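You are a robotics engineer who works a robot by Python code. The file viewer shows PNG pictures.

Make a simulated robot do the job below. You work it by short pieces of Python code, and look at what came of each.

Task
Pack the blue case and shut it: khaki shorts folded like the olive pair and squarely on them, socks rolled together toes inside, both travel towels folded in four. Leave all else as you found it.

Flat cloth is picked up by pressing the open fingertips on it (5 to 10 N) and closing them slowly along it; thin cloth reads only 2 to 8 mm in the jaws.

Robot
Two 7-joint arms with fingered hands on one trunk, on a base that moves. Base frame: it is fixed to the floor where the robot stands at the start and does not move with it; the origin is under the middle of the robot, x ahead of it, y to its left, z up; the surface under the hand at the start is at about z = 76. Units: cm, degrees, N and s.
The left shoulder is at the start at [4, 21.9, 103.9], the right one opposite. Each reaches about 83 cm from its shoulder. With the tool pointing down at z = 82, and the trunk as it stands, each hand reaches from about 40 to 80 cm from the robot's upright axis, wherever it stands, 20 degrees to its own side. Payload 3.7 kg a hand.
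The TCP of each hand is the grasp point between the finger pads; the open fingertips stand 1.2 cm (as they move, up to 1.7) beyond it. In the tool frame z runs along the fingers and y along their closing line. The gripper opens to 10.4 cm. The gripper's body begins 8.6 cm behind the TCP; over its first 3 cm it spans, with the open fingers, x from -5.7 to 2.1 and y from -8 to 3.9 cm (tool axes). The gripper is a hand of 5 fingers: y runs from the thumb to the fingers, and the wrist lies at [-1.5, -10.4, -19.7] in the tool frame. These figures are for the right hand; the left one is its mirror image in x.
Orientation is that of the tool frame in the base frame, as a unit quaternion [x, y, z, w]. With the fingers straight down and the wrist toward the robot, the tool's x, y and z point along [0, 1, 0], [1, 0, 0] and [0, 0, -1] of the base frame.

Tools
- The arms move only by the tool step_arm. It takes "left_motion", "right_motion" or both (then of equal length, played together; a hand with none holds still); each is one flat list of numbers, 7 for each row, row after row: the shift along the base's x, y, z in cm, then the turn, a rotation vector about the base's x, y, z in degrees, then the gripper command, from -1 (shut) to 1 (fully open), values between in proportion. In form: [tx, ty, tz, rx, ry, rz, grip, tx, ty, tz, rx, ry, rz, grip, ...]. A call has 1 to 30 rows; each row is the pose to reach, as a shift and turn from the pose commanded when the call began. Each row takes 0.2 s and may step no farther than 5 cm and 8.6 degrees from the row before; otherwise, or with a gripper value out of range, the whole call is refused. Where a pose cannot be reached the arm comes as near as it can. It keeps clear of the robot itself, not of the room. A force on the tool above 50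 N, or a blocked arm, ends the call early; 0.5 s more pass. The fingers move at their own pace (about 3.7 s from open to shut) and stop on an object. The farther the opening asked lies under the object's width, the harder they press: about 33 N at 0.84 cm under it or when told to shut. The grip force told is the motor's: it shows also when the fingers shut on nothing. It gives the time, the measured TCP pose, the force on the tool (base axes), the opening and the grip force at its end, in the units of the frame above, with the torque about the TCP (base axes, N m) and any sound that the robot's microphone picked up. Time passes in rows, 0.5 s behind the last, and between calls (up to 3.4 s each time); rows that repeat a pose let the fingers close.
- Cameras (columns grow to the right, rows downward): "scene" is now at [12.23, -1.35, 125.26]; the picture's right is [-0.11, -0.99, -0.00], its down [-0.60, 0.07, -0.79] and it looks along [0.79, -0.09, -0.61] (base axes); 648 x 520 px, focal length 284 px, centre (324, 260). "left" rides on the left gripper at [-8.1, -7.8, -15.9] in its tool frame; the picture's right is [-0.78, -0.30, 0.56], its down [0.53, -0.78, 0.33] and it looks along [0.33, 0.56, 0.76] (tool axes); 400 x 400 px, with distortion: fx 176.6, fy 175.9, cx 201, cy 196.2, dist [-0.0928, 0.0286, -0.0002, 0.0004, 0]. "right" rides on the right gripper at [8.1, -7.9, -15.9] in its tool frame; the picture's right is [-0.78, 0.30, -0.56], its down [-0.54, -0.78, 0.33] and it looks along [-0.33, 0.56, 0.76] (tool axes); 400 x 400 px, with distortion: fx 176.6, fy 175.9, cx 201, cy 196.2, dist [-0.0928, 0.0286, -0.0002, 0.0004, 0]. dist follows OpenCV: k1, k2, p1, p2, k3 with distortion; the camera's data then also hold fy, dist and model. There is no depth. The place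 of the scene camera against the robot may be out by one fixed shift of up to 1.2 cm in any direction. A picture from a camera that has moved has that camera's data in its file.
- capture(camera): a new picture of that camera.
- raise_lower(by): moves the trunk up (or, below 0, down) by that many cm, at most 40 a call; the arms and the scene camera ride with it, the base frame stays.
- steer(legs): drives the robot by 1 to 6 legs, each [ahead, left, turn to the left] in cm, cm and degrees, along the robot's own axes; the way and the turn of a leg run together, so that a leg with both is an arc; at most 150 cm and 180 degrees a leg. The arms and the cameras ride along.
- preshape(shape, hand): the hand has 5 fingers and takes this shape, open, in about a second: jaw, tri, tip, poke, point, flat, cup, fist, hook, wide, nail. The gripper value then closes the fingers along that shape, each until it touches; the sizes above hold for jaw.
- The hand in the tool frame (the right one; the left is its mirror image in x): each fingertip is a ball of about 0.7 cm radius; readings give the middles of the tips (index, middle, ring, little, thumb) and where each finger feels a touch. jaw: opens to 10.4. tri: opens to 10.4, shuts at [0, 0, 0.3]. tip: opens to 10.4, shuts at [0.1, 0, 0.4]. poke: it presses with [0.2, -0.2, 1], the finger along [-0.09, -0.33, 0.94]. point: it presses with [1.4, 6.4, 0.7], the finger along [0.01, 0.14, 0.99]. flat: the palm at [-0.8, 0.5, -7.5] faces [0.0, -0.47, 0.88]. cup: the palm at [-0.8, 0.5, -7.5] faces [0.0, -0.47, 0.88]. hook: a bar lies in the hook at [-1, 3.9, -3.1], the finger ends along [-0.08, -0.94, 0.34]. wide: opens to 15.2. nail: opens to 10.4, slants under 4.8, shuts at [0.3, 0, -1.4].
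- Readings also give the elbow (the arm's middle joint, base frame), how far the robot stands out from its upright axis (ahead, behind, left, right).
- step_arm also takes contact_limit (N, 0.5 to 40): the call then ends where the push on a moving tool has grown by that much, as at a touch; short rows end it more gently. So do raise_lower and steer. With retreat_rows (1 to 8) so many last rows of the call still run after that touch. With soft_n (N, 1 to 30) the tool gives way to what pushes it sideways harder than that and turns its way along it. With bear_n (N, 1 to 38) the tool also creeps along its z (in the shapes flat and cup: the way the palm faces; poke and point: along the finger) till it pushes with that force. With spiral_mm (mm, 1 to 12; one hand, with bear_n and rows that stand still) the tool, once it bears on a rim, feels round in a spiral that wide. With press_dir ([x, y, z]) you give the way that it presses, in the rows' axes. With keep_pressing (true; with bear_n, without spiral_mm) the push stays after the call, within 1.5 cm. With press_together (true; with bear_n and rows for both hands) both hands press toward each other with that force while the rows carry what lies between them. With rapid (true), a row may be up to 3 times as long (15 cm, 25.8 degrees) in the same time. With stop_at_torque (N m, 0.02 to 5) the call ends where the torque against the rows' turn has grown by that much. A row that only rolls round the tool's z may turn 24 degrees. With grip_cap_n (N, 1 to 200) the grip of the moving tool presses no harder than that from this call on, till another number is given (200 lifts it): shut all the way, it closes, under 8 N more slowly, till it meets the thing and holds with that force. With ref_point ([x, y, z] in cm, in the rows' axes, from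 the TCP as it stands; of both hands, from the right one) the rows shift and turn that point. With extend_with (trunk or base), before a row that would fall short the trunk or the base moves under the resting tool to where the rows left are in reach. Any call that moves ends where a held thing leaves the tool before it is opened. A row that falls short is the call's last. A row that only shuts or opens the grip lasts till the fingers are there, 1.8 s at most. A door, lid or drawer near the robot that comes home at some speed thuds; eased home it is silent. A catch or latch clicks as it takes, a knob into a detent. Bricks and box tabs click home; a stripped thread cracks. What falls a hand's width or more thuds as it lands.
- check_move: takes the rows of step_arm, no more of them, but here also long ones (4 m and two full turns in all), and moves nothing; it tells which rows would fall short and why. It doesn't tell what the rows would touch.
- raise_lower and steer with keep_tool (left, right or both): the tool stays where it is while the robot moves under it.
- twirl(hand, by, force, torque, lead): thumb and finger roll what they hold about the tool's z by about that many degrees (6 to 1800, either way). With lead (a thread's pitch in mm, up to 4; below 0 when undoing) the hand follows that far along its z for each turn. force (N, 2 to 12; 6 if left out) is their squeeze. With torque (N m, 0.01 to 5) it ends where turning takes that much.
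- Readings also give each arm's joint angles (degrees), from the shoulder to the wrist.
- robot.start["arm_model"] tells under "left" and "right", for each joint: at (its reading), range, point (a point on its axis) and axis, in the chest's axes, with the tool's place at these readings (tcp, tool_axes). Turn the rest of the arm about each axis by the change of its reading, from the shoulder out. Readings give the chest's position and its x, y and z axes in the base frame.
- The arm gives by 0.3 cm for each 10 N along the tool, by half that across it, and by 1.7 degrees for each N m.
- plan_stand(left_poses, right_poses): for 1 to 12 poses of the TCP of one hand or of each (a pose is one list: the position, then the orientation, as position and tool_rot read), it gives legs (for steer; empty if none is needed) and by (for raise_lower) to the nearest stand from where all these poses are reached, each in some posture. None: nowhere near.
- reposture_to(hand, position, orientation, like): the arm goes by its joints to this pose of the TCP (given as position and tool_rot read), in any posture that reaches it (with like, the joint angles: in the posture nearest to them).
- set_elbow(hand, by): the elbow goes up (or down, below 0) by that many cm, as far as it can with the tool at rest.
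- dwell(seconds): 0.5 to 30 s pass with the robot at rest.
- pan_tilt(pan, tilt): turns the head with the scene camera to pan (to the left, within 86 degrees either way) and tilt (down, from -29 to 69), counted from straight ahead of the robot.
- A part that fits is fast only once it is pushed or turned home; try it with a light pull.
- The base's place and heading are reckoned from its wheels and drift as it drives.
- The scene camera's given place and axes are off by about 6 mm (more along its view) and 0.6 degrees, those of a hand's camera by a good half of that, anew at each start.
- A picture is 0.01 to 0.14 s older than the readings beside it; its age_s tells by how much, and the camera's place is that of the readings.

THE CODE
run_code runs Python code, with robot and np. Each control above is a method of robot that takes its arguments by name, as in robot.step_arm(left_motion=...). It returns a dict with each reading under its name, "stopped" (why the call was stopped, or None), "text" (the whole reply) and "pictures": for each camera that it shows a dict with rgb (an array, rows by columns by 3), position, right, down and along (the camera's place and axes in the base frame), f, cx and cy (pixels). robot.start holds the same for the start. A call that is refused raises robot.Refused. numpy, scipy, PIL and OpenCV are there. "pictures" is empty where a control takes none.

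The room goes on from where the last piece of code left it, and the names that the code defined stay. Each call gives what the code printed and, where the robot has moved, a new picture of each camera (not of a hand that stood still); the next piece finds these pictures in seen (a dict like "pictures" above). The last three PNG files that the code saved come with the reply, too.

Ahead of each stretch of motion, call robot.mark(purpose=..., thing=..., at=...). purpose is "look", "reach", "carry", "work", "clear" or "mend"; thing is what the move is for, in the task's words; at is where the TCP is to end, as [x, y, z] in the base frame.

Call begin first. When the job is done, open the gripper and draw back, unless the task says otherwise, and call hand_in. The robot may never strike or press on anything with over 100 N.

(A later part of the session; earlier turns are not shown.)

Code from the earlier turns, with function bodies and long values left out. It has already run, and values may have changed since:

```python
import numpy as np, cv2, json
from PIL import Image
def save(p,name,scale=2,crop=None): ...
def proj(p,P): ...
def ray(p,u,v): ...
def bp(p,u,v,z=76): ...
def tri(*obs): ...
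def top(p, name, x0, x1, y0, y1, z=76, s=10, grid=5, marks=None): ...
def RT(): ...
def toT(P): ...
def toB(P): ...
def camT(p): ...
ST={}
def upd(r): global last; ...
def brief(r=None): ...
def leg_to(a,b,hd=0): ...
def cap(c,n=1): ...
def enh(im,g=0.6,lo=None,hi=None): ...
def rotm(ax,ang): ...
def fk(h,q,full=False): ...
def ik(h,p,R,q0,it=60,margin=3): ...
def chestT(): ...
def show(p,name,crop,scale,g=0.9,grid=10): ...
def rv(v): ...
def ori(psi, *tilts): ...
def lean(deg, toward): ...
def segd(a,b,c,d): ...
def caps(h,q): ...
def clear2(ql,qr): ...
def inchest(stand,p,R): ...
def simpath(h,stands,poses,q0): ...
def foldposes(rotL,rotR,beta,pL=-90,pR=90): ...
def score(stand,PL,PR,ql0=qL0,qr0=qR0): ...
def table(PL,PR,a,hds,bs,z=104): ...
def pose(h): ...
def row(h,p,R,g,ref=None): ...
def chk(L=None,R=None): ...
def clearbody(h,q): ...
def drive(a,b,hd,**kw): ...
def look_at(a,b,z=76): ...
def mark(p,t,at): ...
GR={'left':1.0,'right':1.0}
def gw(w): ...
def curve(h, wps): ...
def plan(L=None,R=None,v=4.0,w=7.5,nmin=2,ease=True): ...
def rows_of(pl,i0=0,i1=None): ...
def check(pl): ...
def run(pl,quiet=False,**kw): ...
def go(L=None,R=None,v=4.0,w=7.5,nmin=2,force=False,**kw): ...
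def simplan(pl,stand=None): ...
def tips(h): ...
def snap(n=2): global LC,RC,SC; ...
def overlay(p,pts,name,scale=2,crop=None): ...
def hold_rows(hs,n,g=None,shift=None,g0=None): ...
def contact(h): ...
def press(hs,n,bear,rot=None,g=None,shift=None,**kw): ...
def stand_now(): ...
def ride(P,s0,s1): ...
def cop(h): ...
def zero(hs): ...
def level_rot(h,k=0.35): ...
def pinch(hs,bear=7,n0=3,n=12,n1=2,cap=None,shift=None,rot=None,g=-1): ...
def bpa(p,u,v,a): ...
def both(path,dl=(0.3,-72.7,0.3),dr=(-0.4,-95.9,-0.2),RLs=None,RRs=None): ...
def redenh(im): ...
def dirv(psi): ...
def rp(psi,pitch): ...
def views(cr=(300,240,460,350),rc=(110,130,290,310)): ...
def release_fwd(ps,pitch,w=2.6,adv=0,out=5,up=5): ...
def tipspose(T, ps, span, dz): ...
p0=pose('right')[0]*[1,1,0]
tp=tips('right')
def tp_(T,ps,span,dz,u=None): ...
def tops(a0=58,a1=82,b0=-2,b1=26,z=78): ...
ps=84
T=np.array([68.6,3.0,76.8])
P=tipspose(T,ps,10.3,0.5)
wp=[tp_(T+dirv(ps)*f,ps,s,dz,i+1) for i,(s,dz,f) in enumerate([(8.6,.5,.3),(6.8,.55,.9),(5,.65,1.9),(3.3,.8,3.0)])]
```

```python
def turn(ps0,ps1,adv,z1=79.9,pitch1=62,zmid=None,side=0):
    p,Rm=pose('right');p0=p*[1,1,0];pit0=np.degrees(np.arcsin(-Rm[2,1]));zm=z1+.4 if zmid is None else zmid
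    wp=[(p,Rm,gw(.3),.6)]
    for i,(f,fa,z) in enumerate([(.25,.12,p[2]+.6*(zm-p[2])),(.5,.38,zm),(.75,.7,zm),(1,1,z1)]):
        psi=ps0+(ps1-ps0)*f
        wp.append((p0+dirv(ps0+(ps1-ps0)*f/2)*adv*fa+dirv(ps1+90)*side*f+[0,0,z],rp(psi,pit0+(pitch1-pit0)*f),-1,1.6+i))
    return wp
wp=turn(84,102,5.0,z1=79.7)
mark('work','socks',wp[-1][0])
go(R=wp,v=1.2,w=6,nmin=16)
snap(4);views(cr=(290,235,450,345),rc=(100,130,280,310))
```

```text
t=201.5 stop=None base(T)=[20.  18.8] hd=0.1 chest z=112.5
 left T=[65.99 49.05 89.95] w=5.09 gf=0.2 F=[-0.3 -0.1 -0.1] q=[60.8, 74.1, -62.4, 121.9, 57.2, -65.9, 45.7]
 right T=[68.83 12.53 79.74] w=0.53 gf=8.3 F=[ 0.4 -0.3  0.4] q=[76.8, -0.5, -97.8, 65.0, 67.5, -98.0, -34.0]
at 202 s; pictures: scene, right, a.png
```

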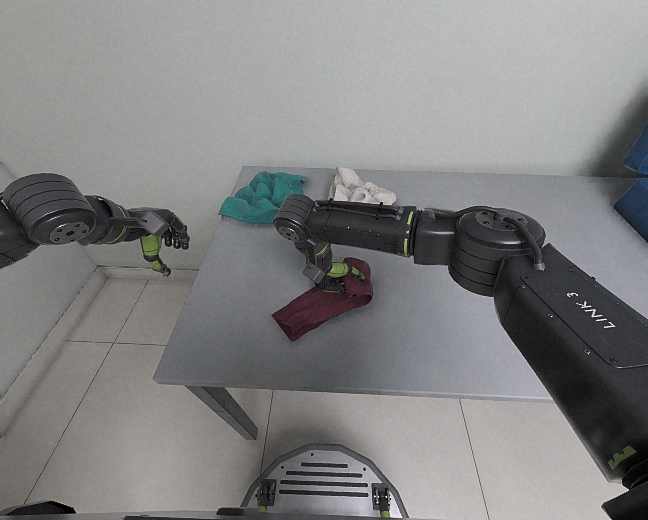

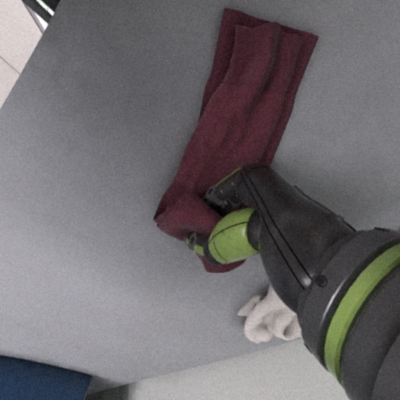

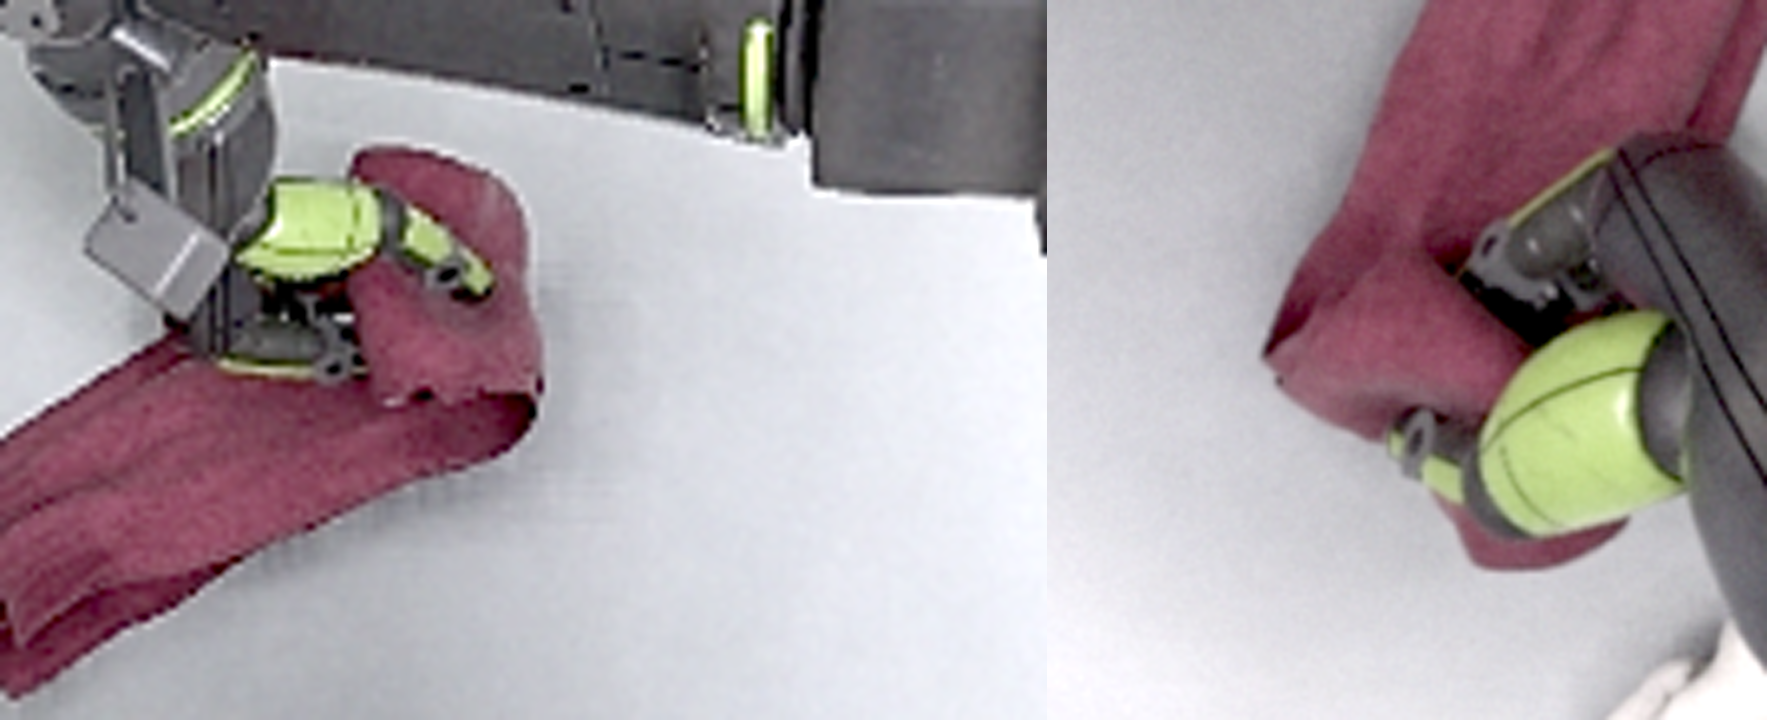

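```python
ps=104
p=pose('right')[0]*[1,1,0]
p1=p-dirv(ps)*1.8+[0,0,78.2]
Rm=rp(ps,20);T=p1-Rm[:,1]*1.0+Rm[:,2]*.3
mark('work','socks',p1)
go(R=[(p-dirv(ps)*.7+[0,0,79.2],rp(ps,42),-1,1),(p1,Rm,-1,2),tp_(T,ps,3.2,-.7,2.8),tp_(T+dirv(ps)*.2,ps,5.5,-.5,4),tp_(T-dirv(ps)*.6+[0,0,2.2],ps,7,-.3,5),tp_(T-dirv(ps)*1.5+[0,0,6],ps,7.5,0,5.7)],v=1.5,w=6,nmin=20)
snap(5);views(cr=(290,235,450,345),rc=(100,130,280,310));tops(b0=2,b1=30)
```

```text
t=206.8 stop=None base(T)=[20.  18.8] hd=0.1 chest z=112.4
 left T=[65.99 49.05 89.96] w=5.09 gf=0.0 F=[-0.7 -0.2  0.3] q=[60.8, 74.2, -62.3, 121.8, 57.5, -65.7, 45.5]
 right T=[68.94 11.95 84.52] w=5.89 gf=0.1 F=[ 0.1 -0.1 -0.3] q=[67.6, 29.7, -68.5, 79.2, 100.9, -76.6, -61.3]
at 207 s; pictures: scene, right, a.png, b.png
```

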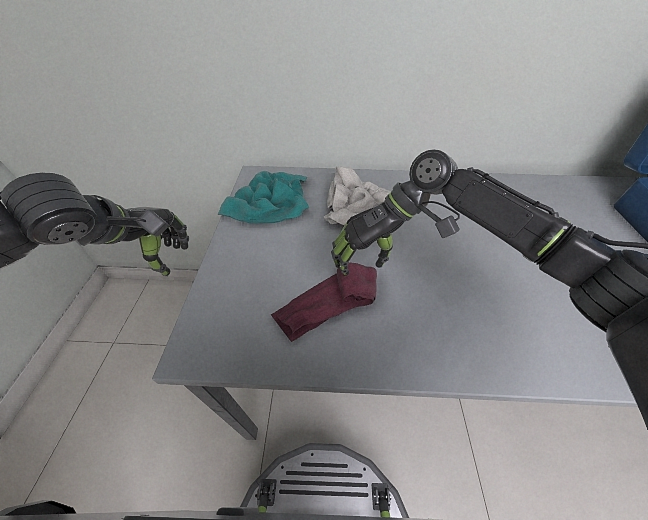

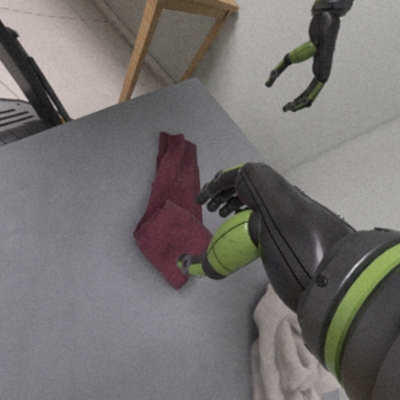

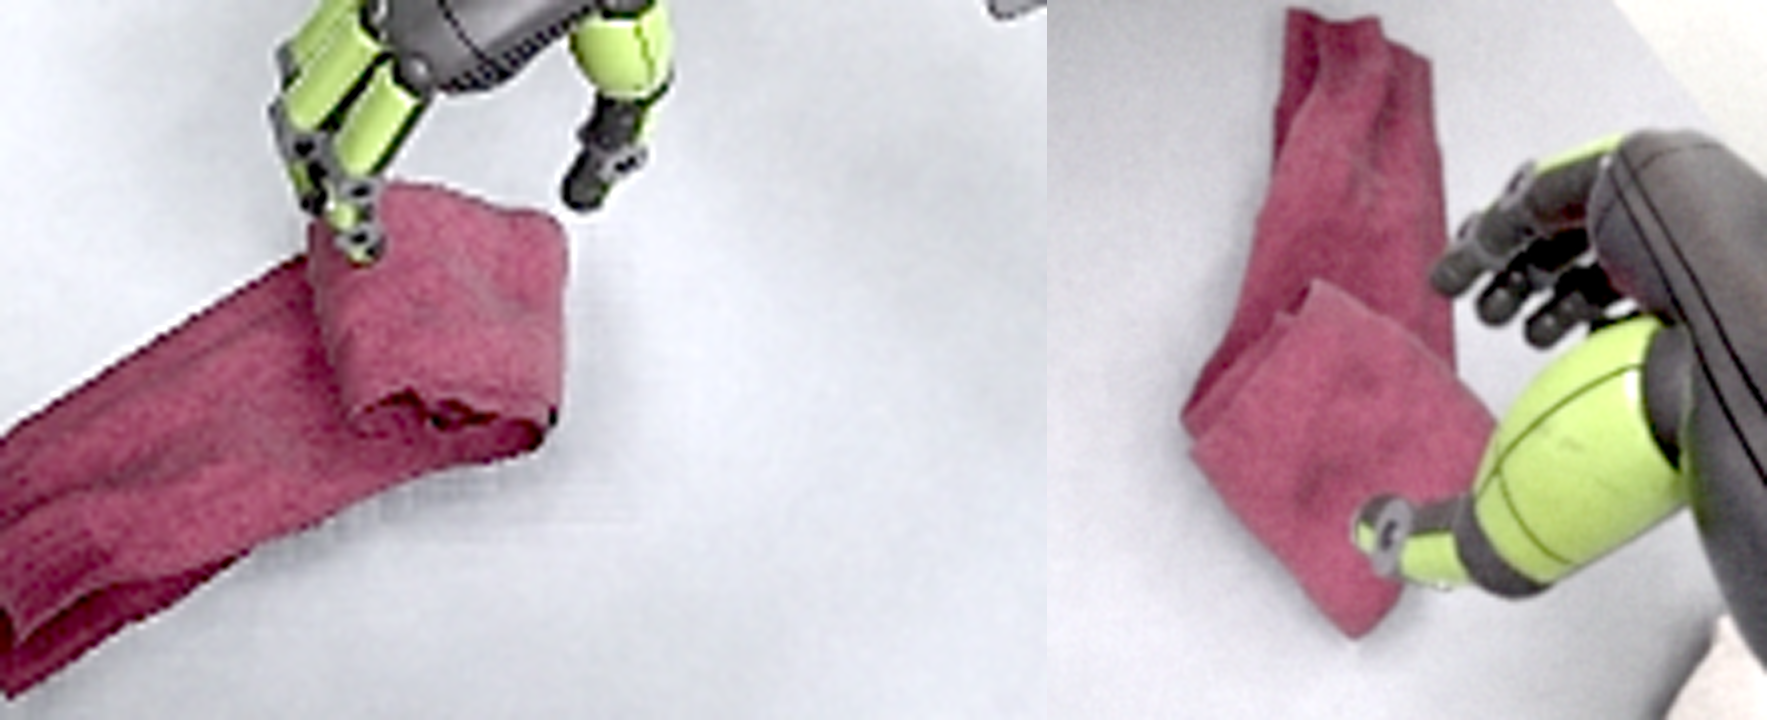

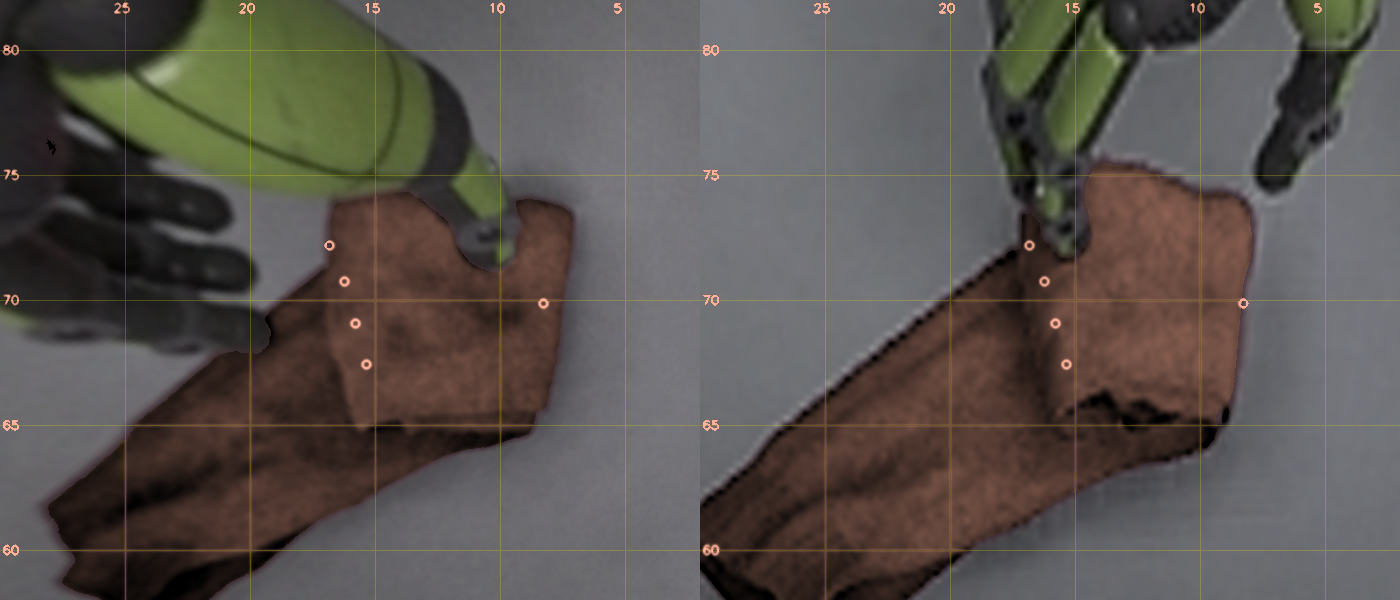

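```python
upd(robot.preshape(shape='flat',hand='left'));GR['left']=1.0
print(ST['left_fingertips'],ST['left_width'])
nrm=np.array([0,-.47,.88]);nrm/=np.linalg.norm(nrm);alg=np.array([0,nrm[2],-nrm[1]]);palmL=np.array([0.8,0.5,-7.5])
for t in ST['left_fingertips']:
    d=np.array(t)-palmL;print('along %.1f side %.1f below palm %.1f'%(d@alg,d[0],d@nrm))
def flatpose(P,psi,pitch=0,h='left'):
    # palm centre at P, fingers along psi, fingertips pitched down by 'pitch'
    Rm=ori(psi,lean(-np.degrees(np.arctan2(.47,.88))+pitch,psi))
    pl=palmL*([1,1,1] if h=='left' else [-1,1,1])
    return np.asarray(P,float)-Rm@pl,Rm
p,Rm=flatpose([69,13,83],-87);print(Rm@nrm,Rm@alg,p,p+Rm@np.array([1.5,-10.4,-19.7]))
```

```text
[[-1.22, 9.38, -2.2], [1.14, 10.44, -1.75], [3.19, 9.47, -2.12], [5.45, 7.14, -3.19], [-4.61, 5.29, -4.63]] 9.61
along 10.3 side -2.0 below palm 0.5
along 11.5 side 0.3 below palm 0.4
along 10.4 side 2.4 below palm 0.5
along 7.9 side 4.7 below palm 0.7
along 5.6 side -5.4 below palm 0.3
[-1.66007646e-18  1.40029240e-17 -1.00000000e+00] [ 5.23359562e-02 -9.98629535e-01 -6.51489731e-17] [68.36293356  9.87009369 76.14888091] [68.8950482  28.37772544 88.62623723]
at 208 s; pictures: scene, left
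```

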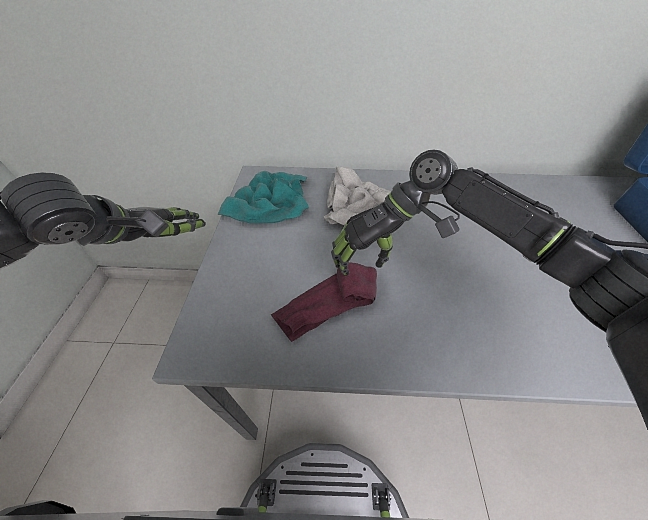

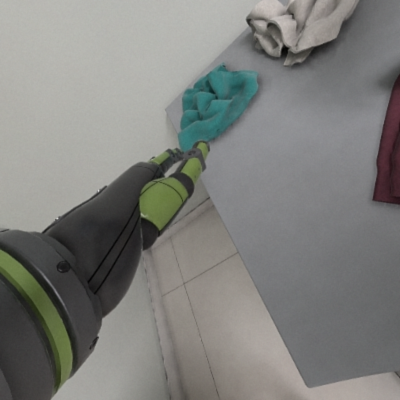

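```python
P0=np.array([68.6,13.8,0])
mark('reach','socks',flatpose(P0+[0,0,83.5],-85,4)[0])
pl=plan(L=[flatpose([66,36,92],-45,4)+(1,1),flatpose([68,21,88],-75,4)+(1,1.8),flatpose(P0+[0,0,83.5],-85,4)+(1,2.4)],R=[([68,-2,90],ori(80),gw(7),1),([66,-16,92],ori(55),gw(7),2.4)])
print(check(pl));simplan(pl)
```

```text
(14, 'every row is in reach')
clear [28, 29, 31, 31, 30, 30, 29, 28, 27, 25, 25, 24, 24, 24]
[ 57.  22. -80.  76. 113. -35. -63.] [ 62.  76. -58.  97. 107. -66. -40.]
at 208 s; pictures: scene
```

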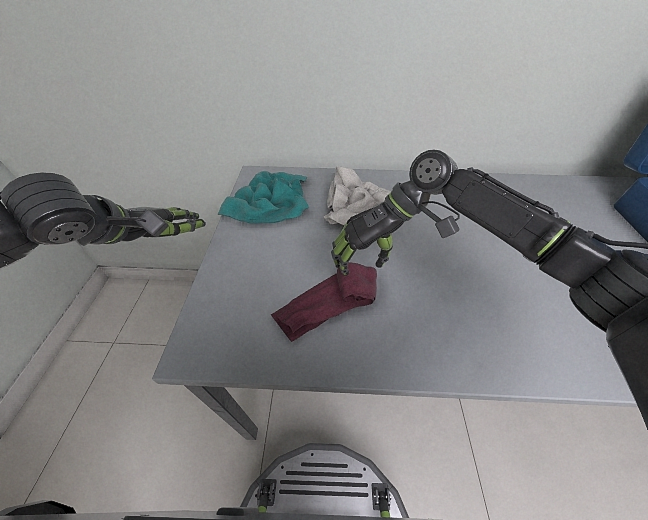

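```python
run(pl)
snap(5)
def viewsL(cr=(270,235,430,350),lc=(150,170,400,400),name='a.png'):
    A=show(SC,None,cr,720/(cr[3]-cr[1]),g=.6,grid=0);B=show(LC,None,lc,720/(lc[3]-lc[1]),g=.6,grid=0)
    n=min(len(A),len(B));Image.fromarray(np.hstack([A[:n],B[:n]])).save(name)
viewsL();print(ST['left_elbow'],LC['position'])
```

```text
t=212.0 stop=None base(T)=[20.  18.8] hd=0.1 chest z=112.5
 left T=[68.07 11.16 76.41] w=9.61 gf=0.1 F=[-0.2 -0.2  0.2] q=[56.0, 22.1, -78.4, 76.1, 112.2, -35.5, -63.4]
 right T=[ 66.03 -16.    91.91] w=6.92 gf=0.0 F=[ 0.3  0.1 -0.2] q=[61.2, 75.5, -56.7, 97.9, 105.8, -66.0, -38.8]
[62.1, 34.09, 96.1] [58.68464889 23.97575827 87.7       ]
at 212 s; pictures: scene, right, left, a.png
```

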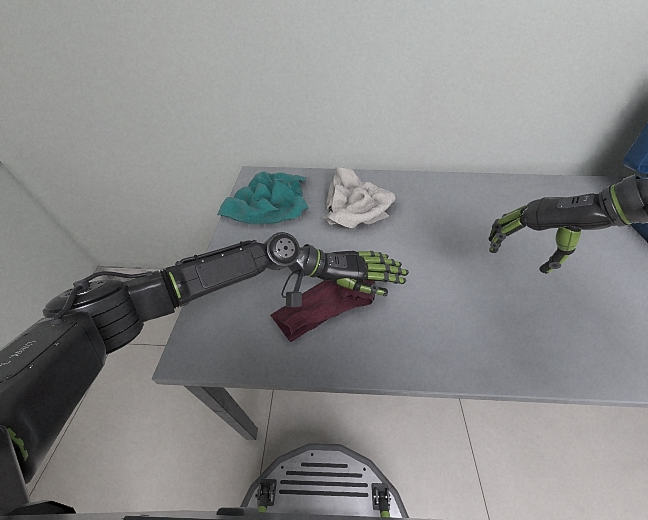

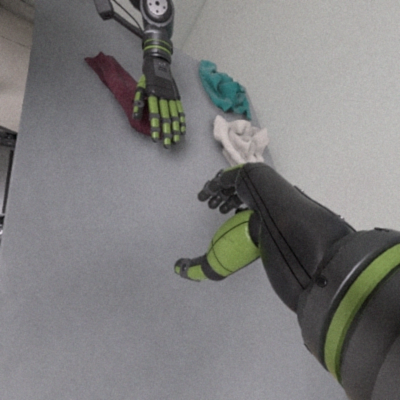

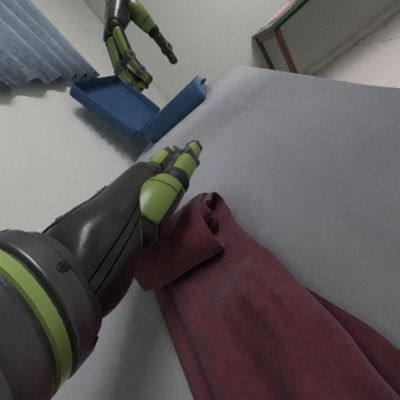

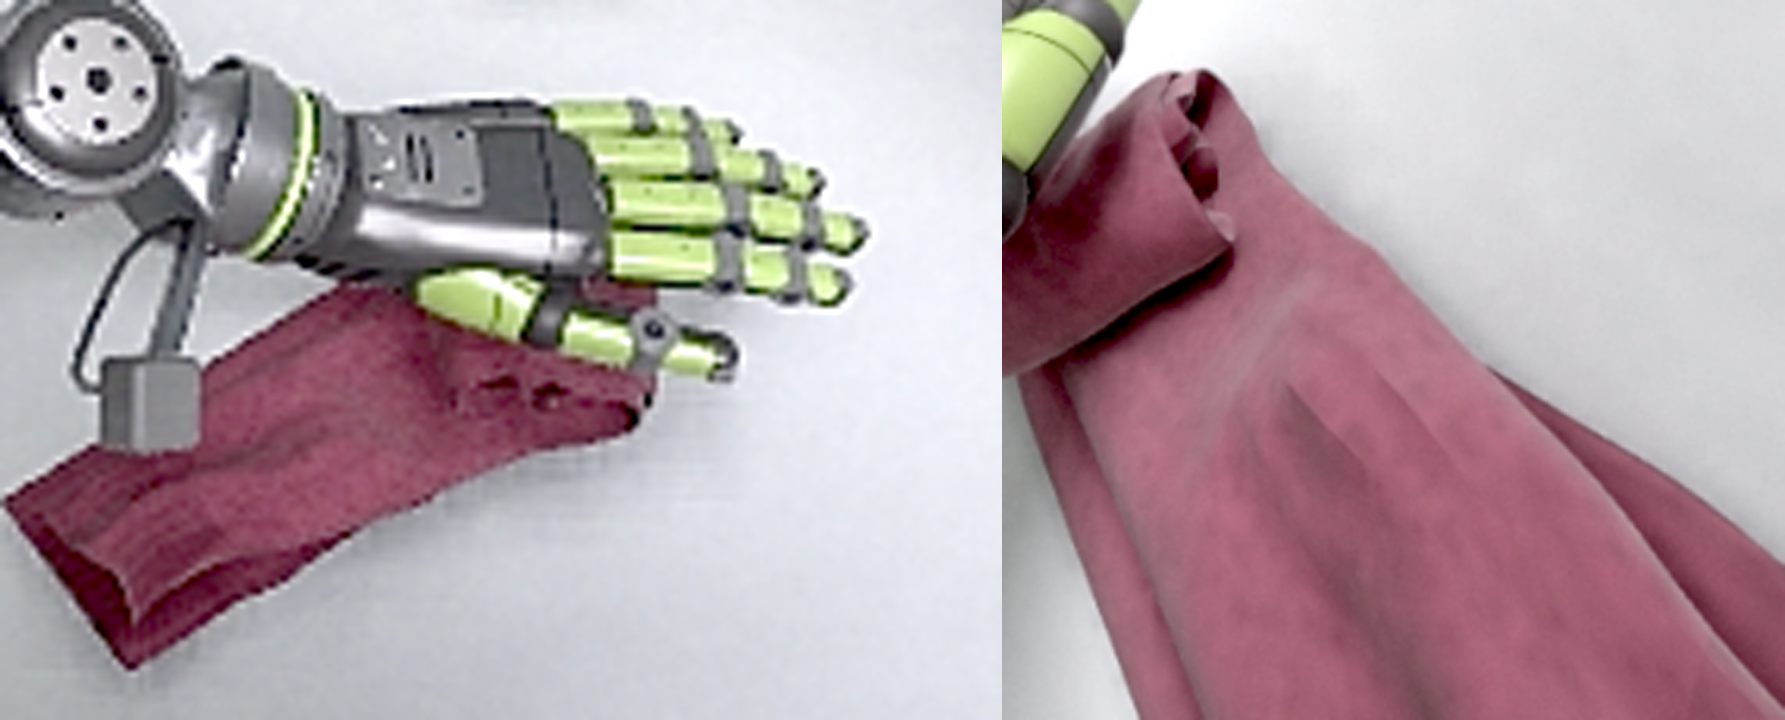

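```python
P0=np.array([68.5,16.0,0])
zero(['left'])
mark('reach','socks',flatpose(P0+[0,0,79.4],-86,3)[0])
go(L=[flatpose(P0+[0,0,81.5],-86,3)+(1,)],v=1.5,quiet=True)
go(L=[flatpose(P0+[0,0,79.4],-86,3)+(1,)],v=.6,contact_limit=2.5)
def palm(h='left'):
    p,Rm=pose(h);return p+Rm@(palmL*([1,1,1] if h=='left' else [-1,1,1]))
print(palm(),[ (k,v) for k,v in last.items() if 'touch' in k])
snap(3);viewsL(lc=(100,120,330,350))
```

```text
t=214.2 stop=None base(T)=[20.  18.8] hd=0.1 chest z=112.5
 left T=[67.92 13.17 72.4 ] w=9.61 gf=0.1 F=[-0.2  0.2  0.4] q=[49.6, 21.6, -73.4, 70.0, 115.8, -39.7, -75.3]
 right T=[ 66.04 -16.02  91.91] w=6.92 gf=0.0 F=[0.3 0.1 0. ] q=[61.2, 75.5, -56.7, 97.9, 105.8, -66.0, -38.8]
[68.5220933  15.92248473 79.41617504] []
at 215 s; pictures: scene, left, a.png
```

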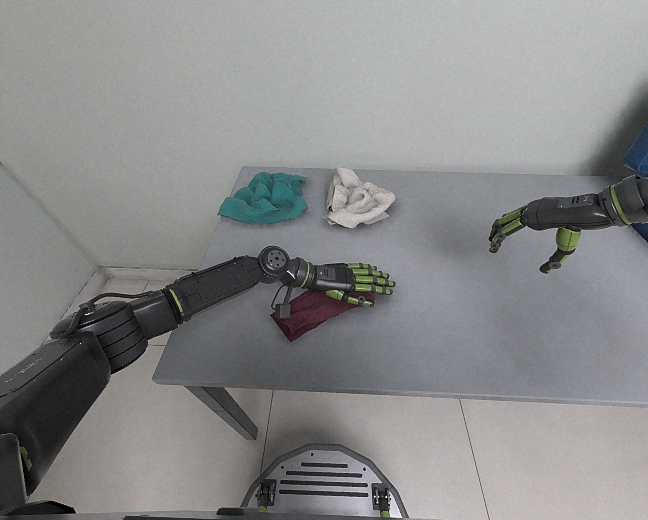

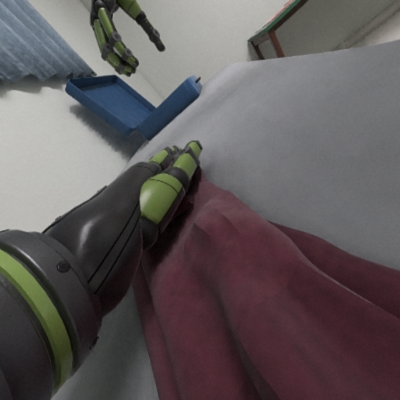

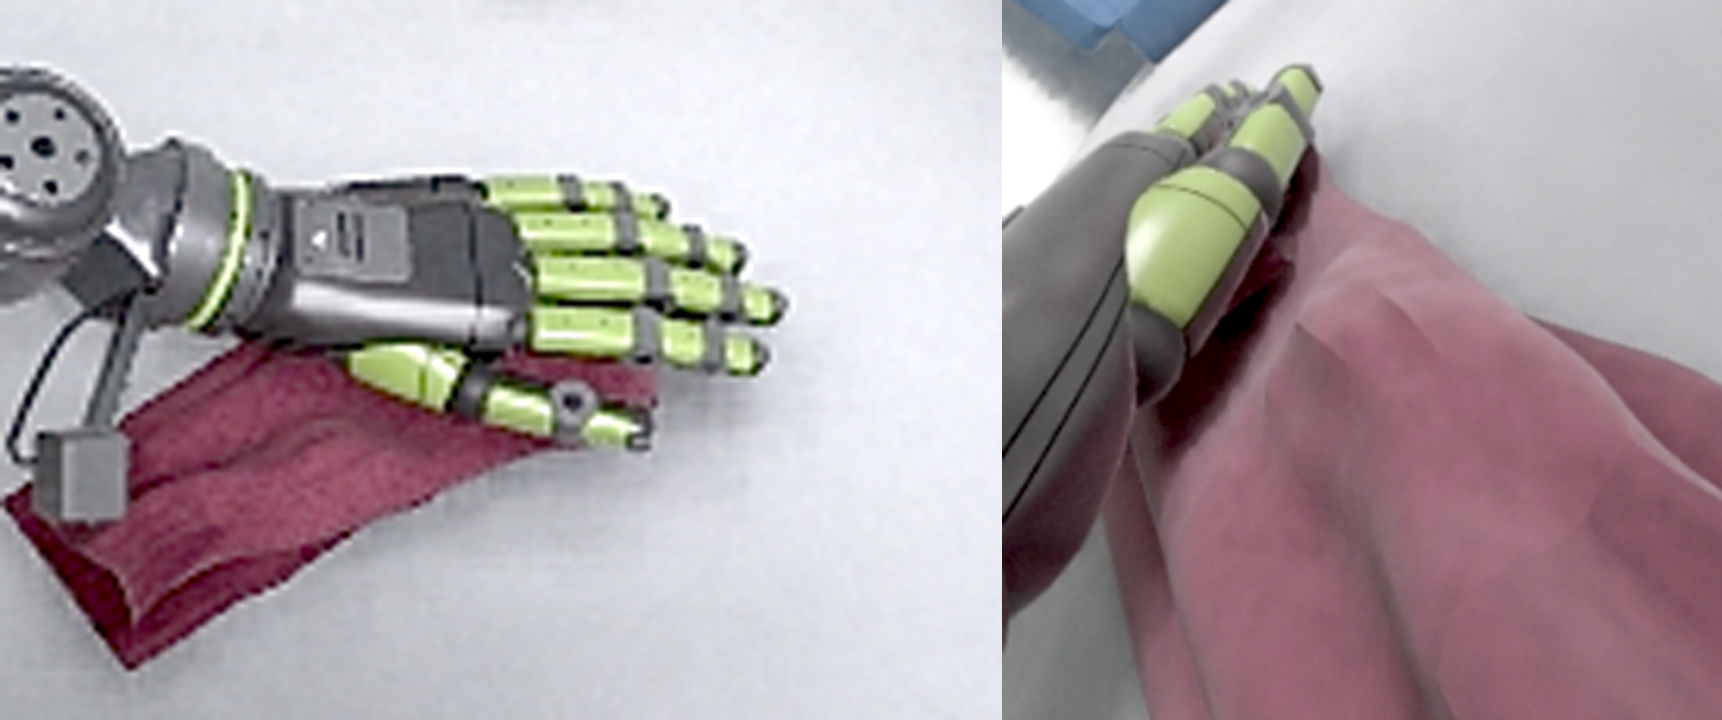

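```python
piv=np.array([64.3,9,0.])
def cone(th): return piv+rv([0,0,th])@(P0-piv)
wp=[flatpose(cone(t)+dirv(90+t)*e+[0,0,z],-86+t,3)+(1,i+1) for i,(t,e,z) in enumerate([(11,.3,79.4),(22,1,79.45),(32,2.5,79.6),(32,5.5,79.9),(32,9,80.4)])]
mark('work','socks',wp[-1][0])
go(L=wp,v=1.0,w=4)
print(palm())
snap(3);viewsL(lc=(100,100,330,330))
```

```text
t=218.1 stop=None base(T)=[20.  18.8] hd=0.1 chest z=112.4
 left T=[60.37 22.1  73.47] w=9.61 gf=0.0 F=[-0.3 -0.4  0.3] q=[22.8, 43.7, -60.0, 112.2, 33.5, -23.2, 8.8]
 right T=[ 66.01 -16.    91.91] w=6.92 gf=0.1 F=[ 0.2 -0.  -0.2] q=[61.3, 75.3, -56.7, 97.6, 105.9, -66.2, -38.9]
[59.41250972 24.83578706 80.45133765]
at 218 s; pictures: scene, left, a.png
```

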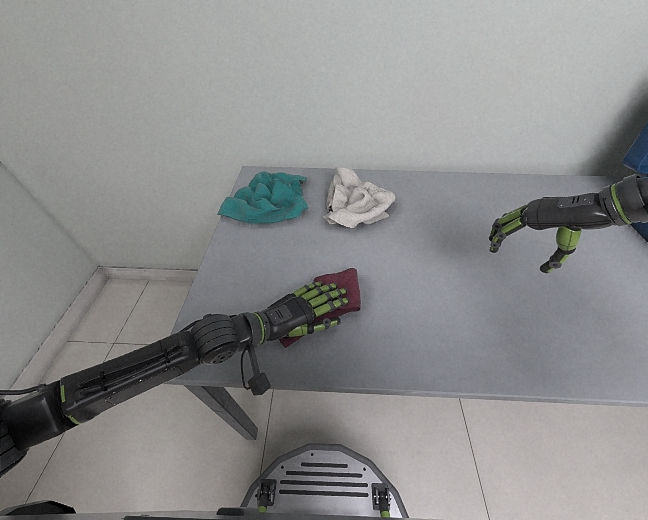

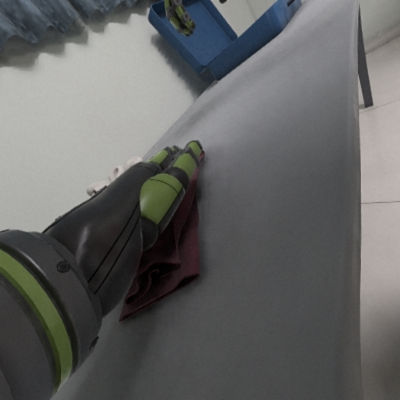

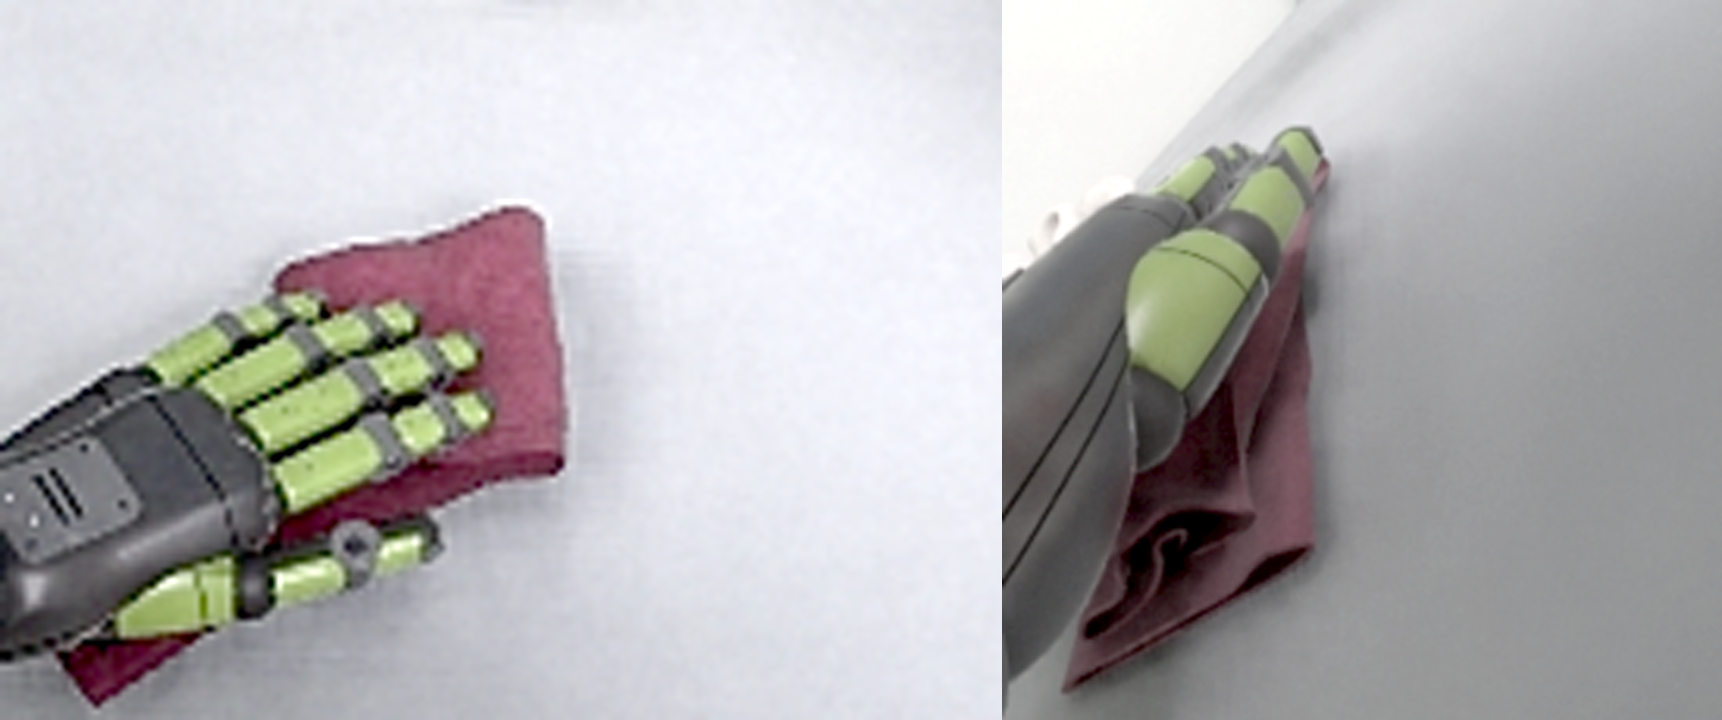

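```python
pp=palm()
mark('reach','socks',flatpose(pp+[1,-1,6.5],-60,3)[0])
go(L=[flatpose(pp+[0,0,3],-54,3)+(1,),flatpose(pp+[1.5,0,7],-62,3)+(1,)],v=2)
snap(5);viewsL(lc=(120,150,350,380))
Image.fromarray(np.hstack([redenh(top(c_,None,52,80,4,34,z=78,s=22)) for c_ in (LC,SC,RC)])).save('b.png')
```

```text
t=220.5 stop=None base(T)=[20.  18.8] hd=0.1 chest z=112.4
 left T=[61.44 22.   80.34] w=9.61 gf=0.1 F=[-0.2 -0.3  0.4] q=[39.8, 48.8, -67.2, 116.5, 55.0, -26.1, -0.5]
 right T=[ 66.03 -16.    91.92] w=6.92 gf=0.1 F=[ 0.2 -0.  -0.2] q=[61.3, 75.4, -56.6, 97.7, 105.9, -66.2, -38.9]
at 221 s; pictures: scene, left, a.png, b.png
```

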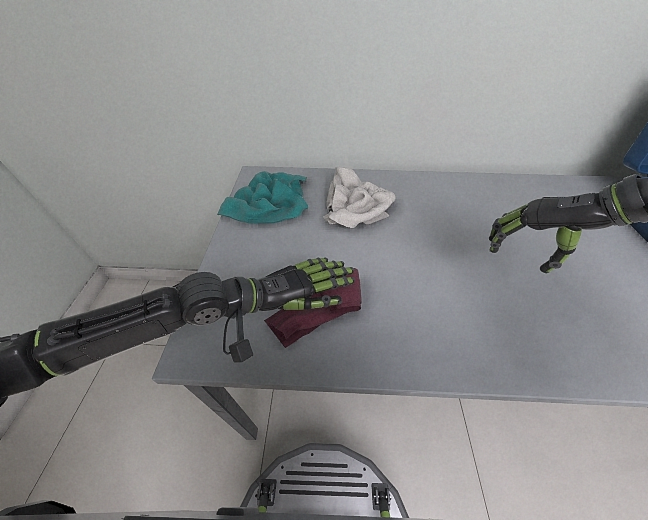

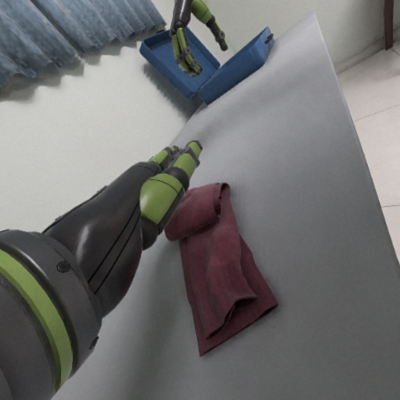

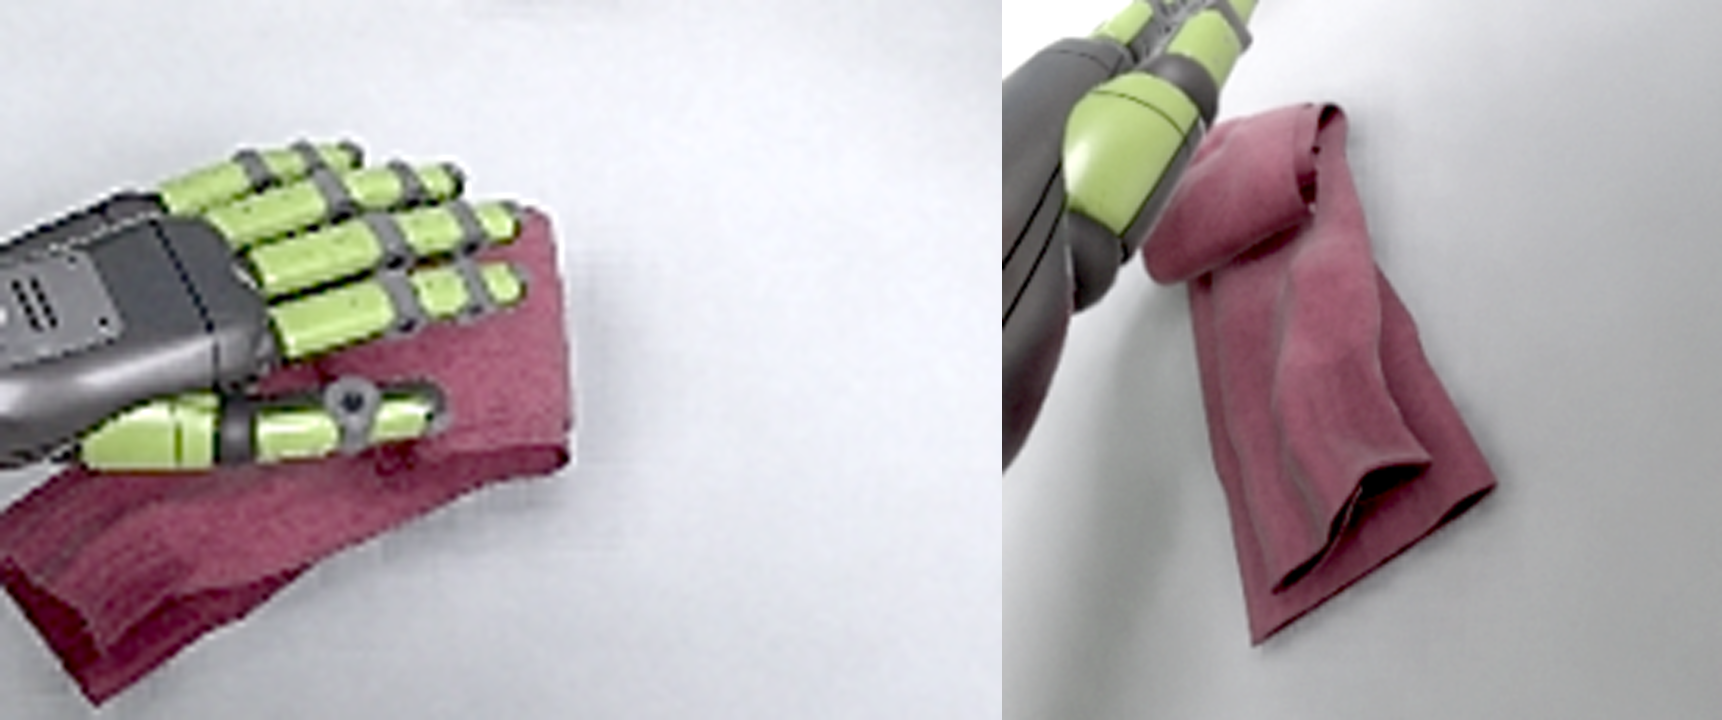

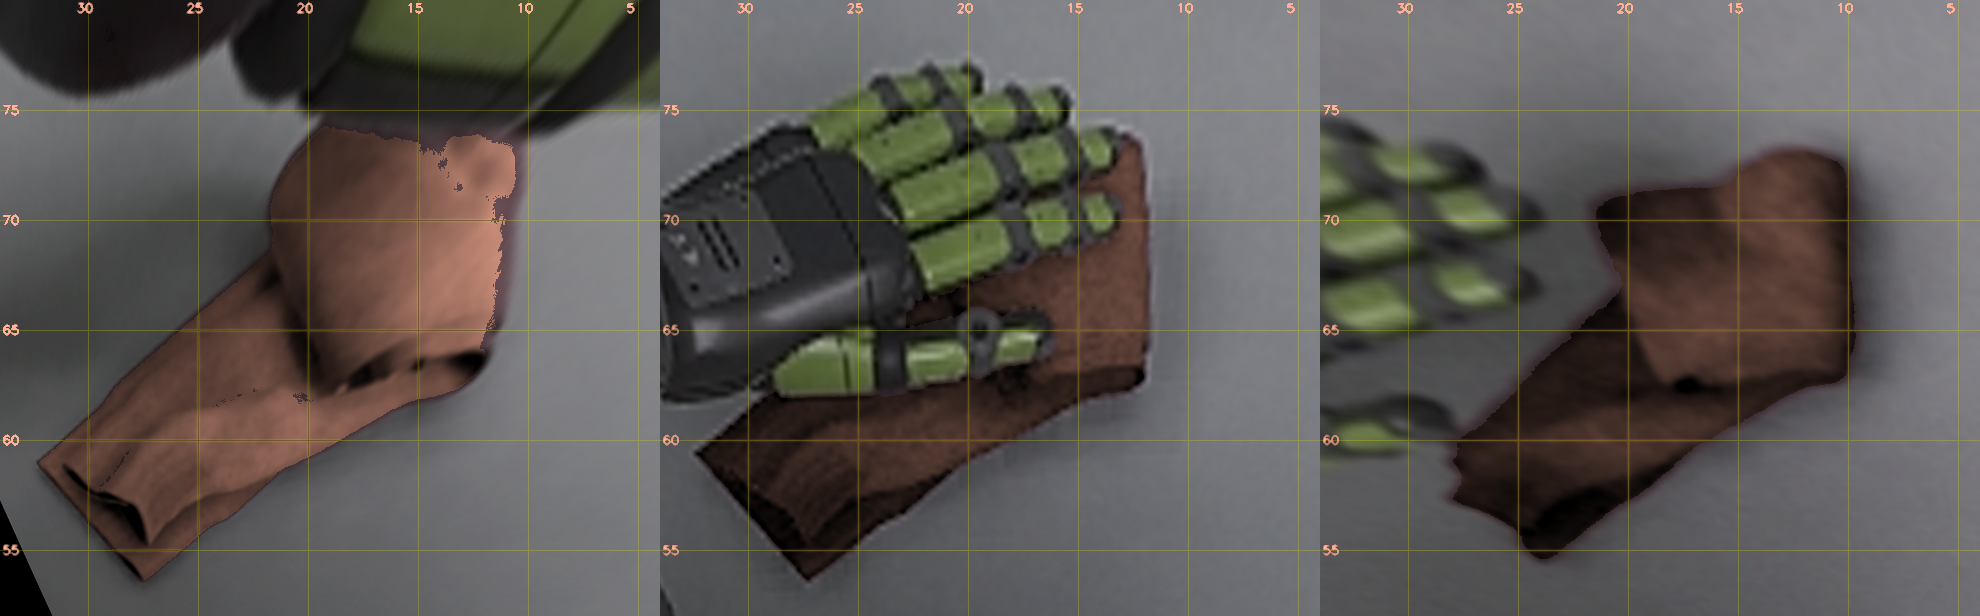

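```python
ps=122
O=np.array([66,17.4,0.])
T=O+dirv(128)*-8.3+dirv(38)*0.3+[0,0,76.9]
P=tipspose(T,ps,11.6,0.6);print(T,P[0])
mark('reach','socks',P[0])
pl=plan(L=[flatpose([60,45,93],-50,3)+(1,1),flatpose([60,46,93],-50,3)+(1,1.8)],R=[([69,2,88],ori(95),1,1),(P[0]+[0,0,5.5],P[1],P[2],1.8)])
print(check(pl));simplan(pl)
run(pl)
snap(4);views(cr=(270,235,430,345),rc=(100,130,280,310));tops(a0=54,a1=80,b0=6,b1=34)
```

```text
[71.34639347 11.04420919 76.9       ] [68.28519882 15.94314469 77.49959842]
(11, 'every row is in reach')
clear [31, 31, 31, 31, 31, 31, 31, 31, 27, 23, 21]
[ 38.  85. -62. 119. 129. -16. -60.] [ 67.  18. -68.  65. 104. -86. -80.]
t=223.9 stop=None base(T)=[20.  18.8] hd=0.1 chest z=112.5
 left T=[61.15 43.44 86.01] w=9.61 gf=0.0 F=[-0.1 -0.1  0.1] q=[35.1, 85.6, -59.4, 119.3, 128.8, -16.5, -60.5]
 right T=[68.27 15.89 83.03] w=9.99 gf=0.1 F=[ 0.  -0.1 -0.1] q=[67.9, 19.0, -69.3, 65.9, 105.3, -85.3, -80.0]
at 224 s; pictures: scene, right, left, a.png, b.png
```

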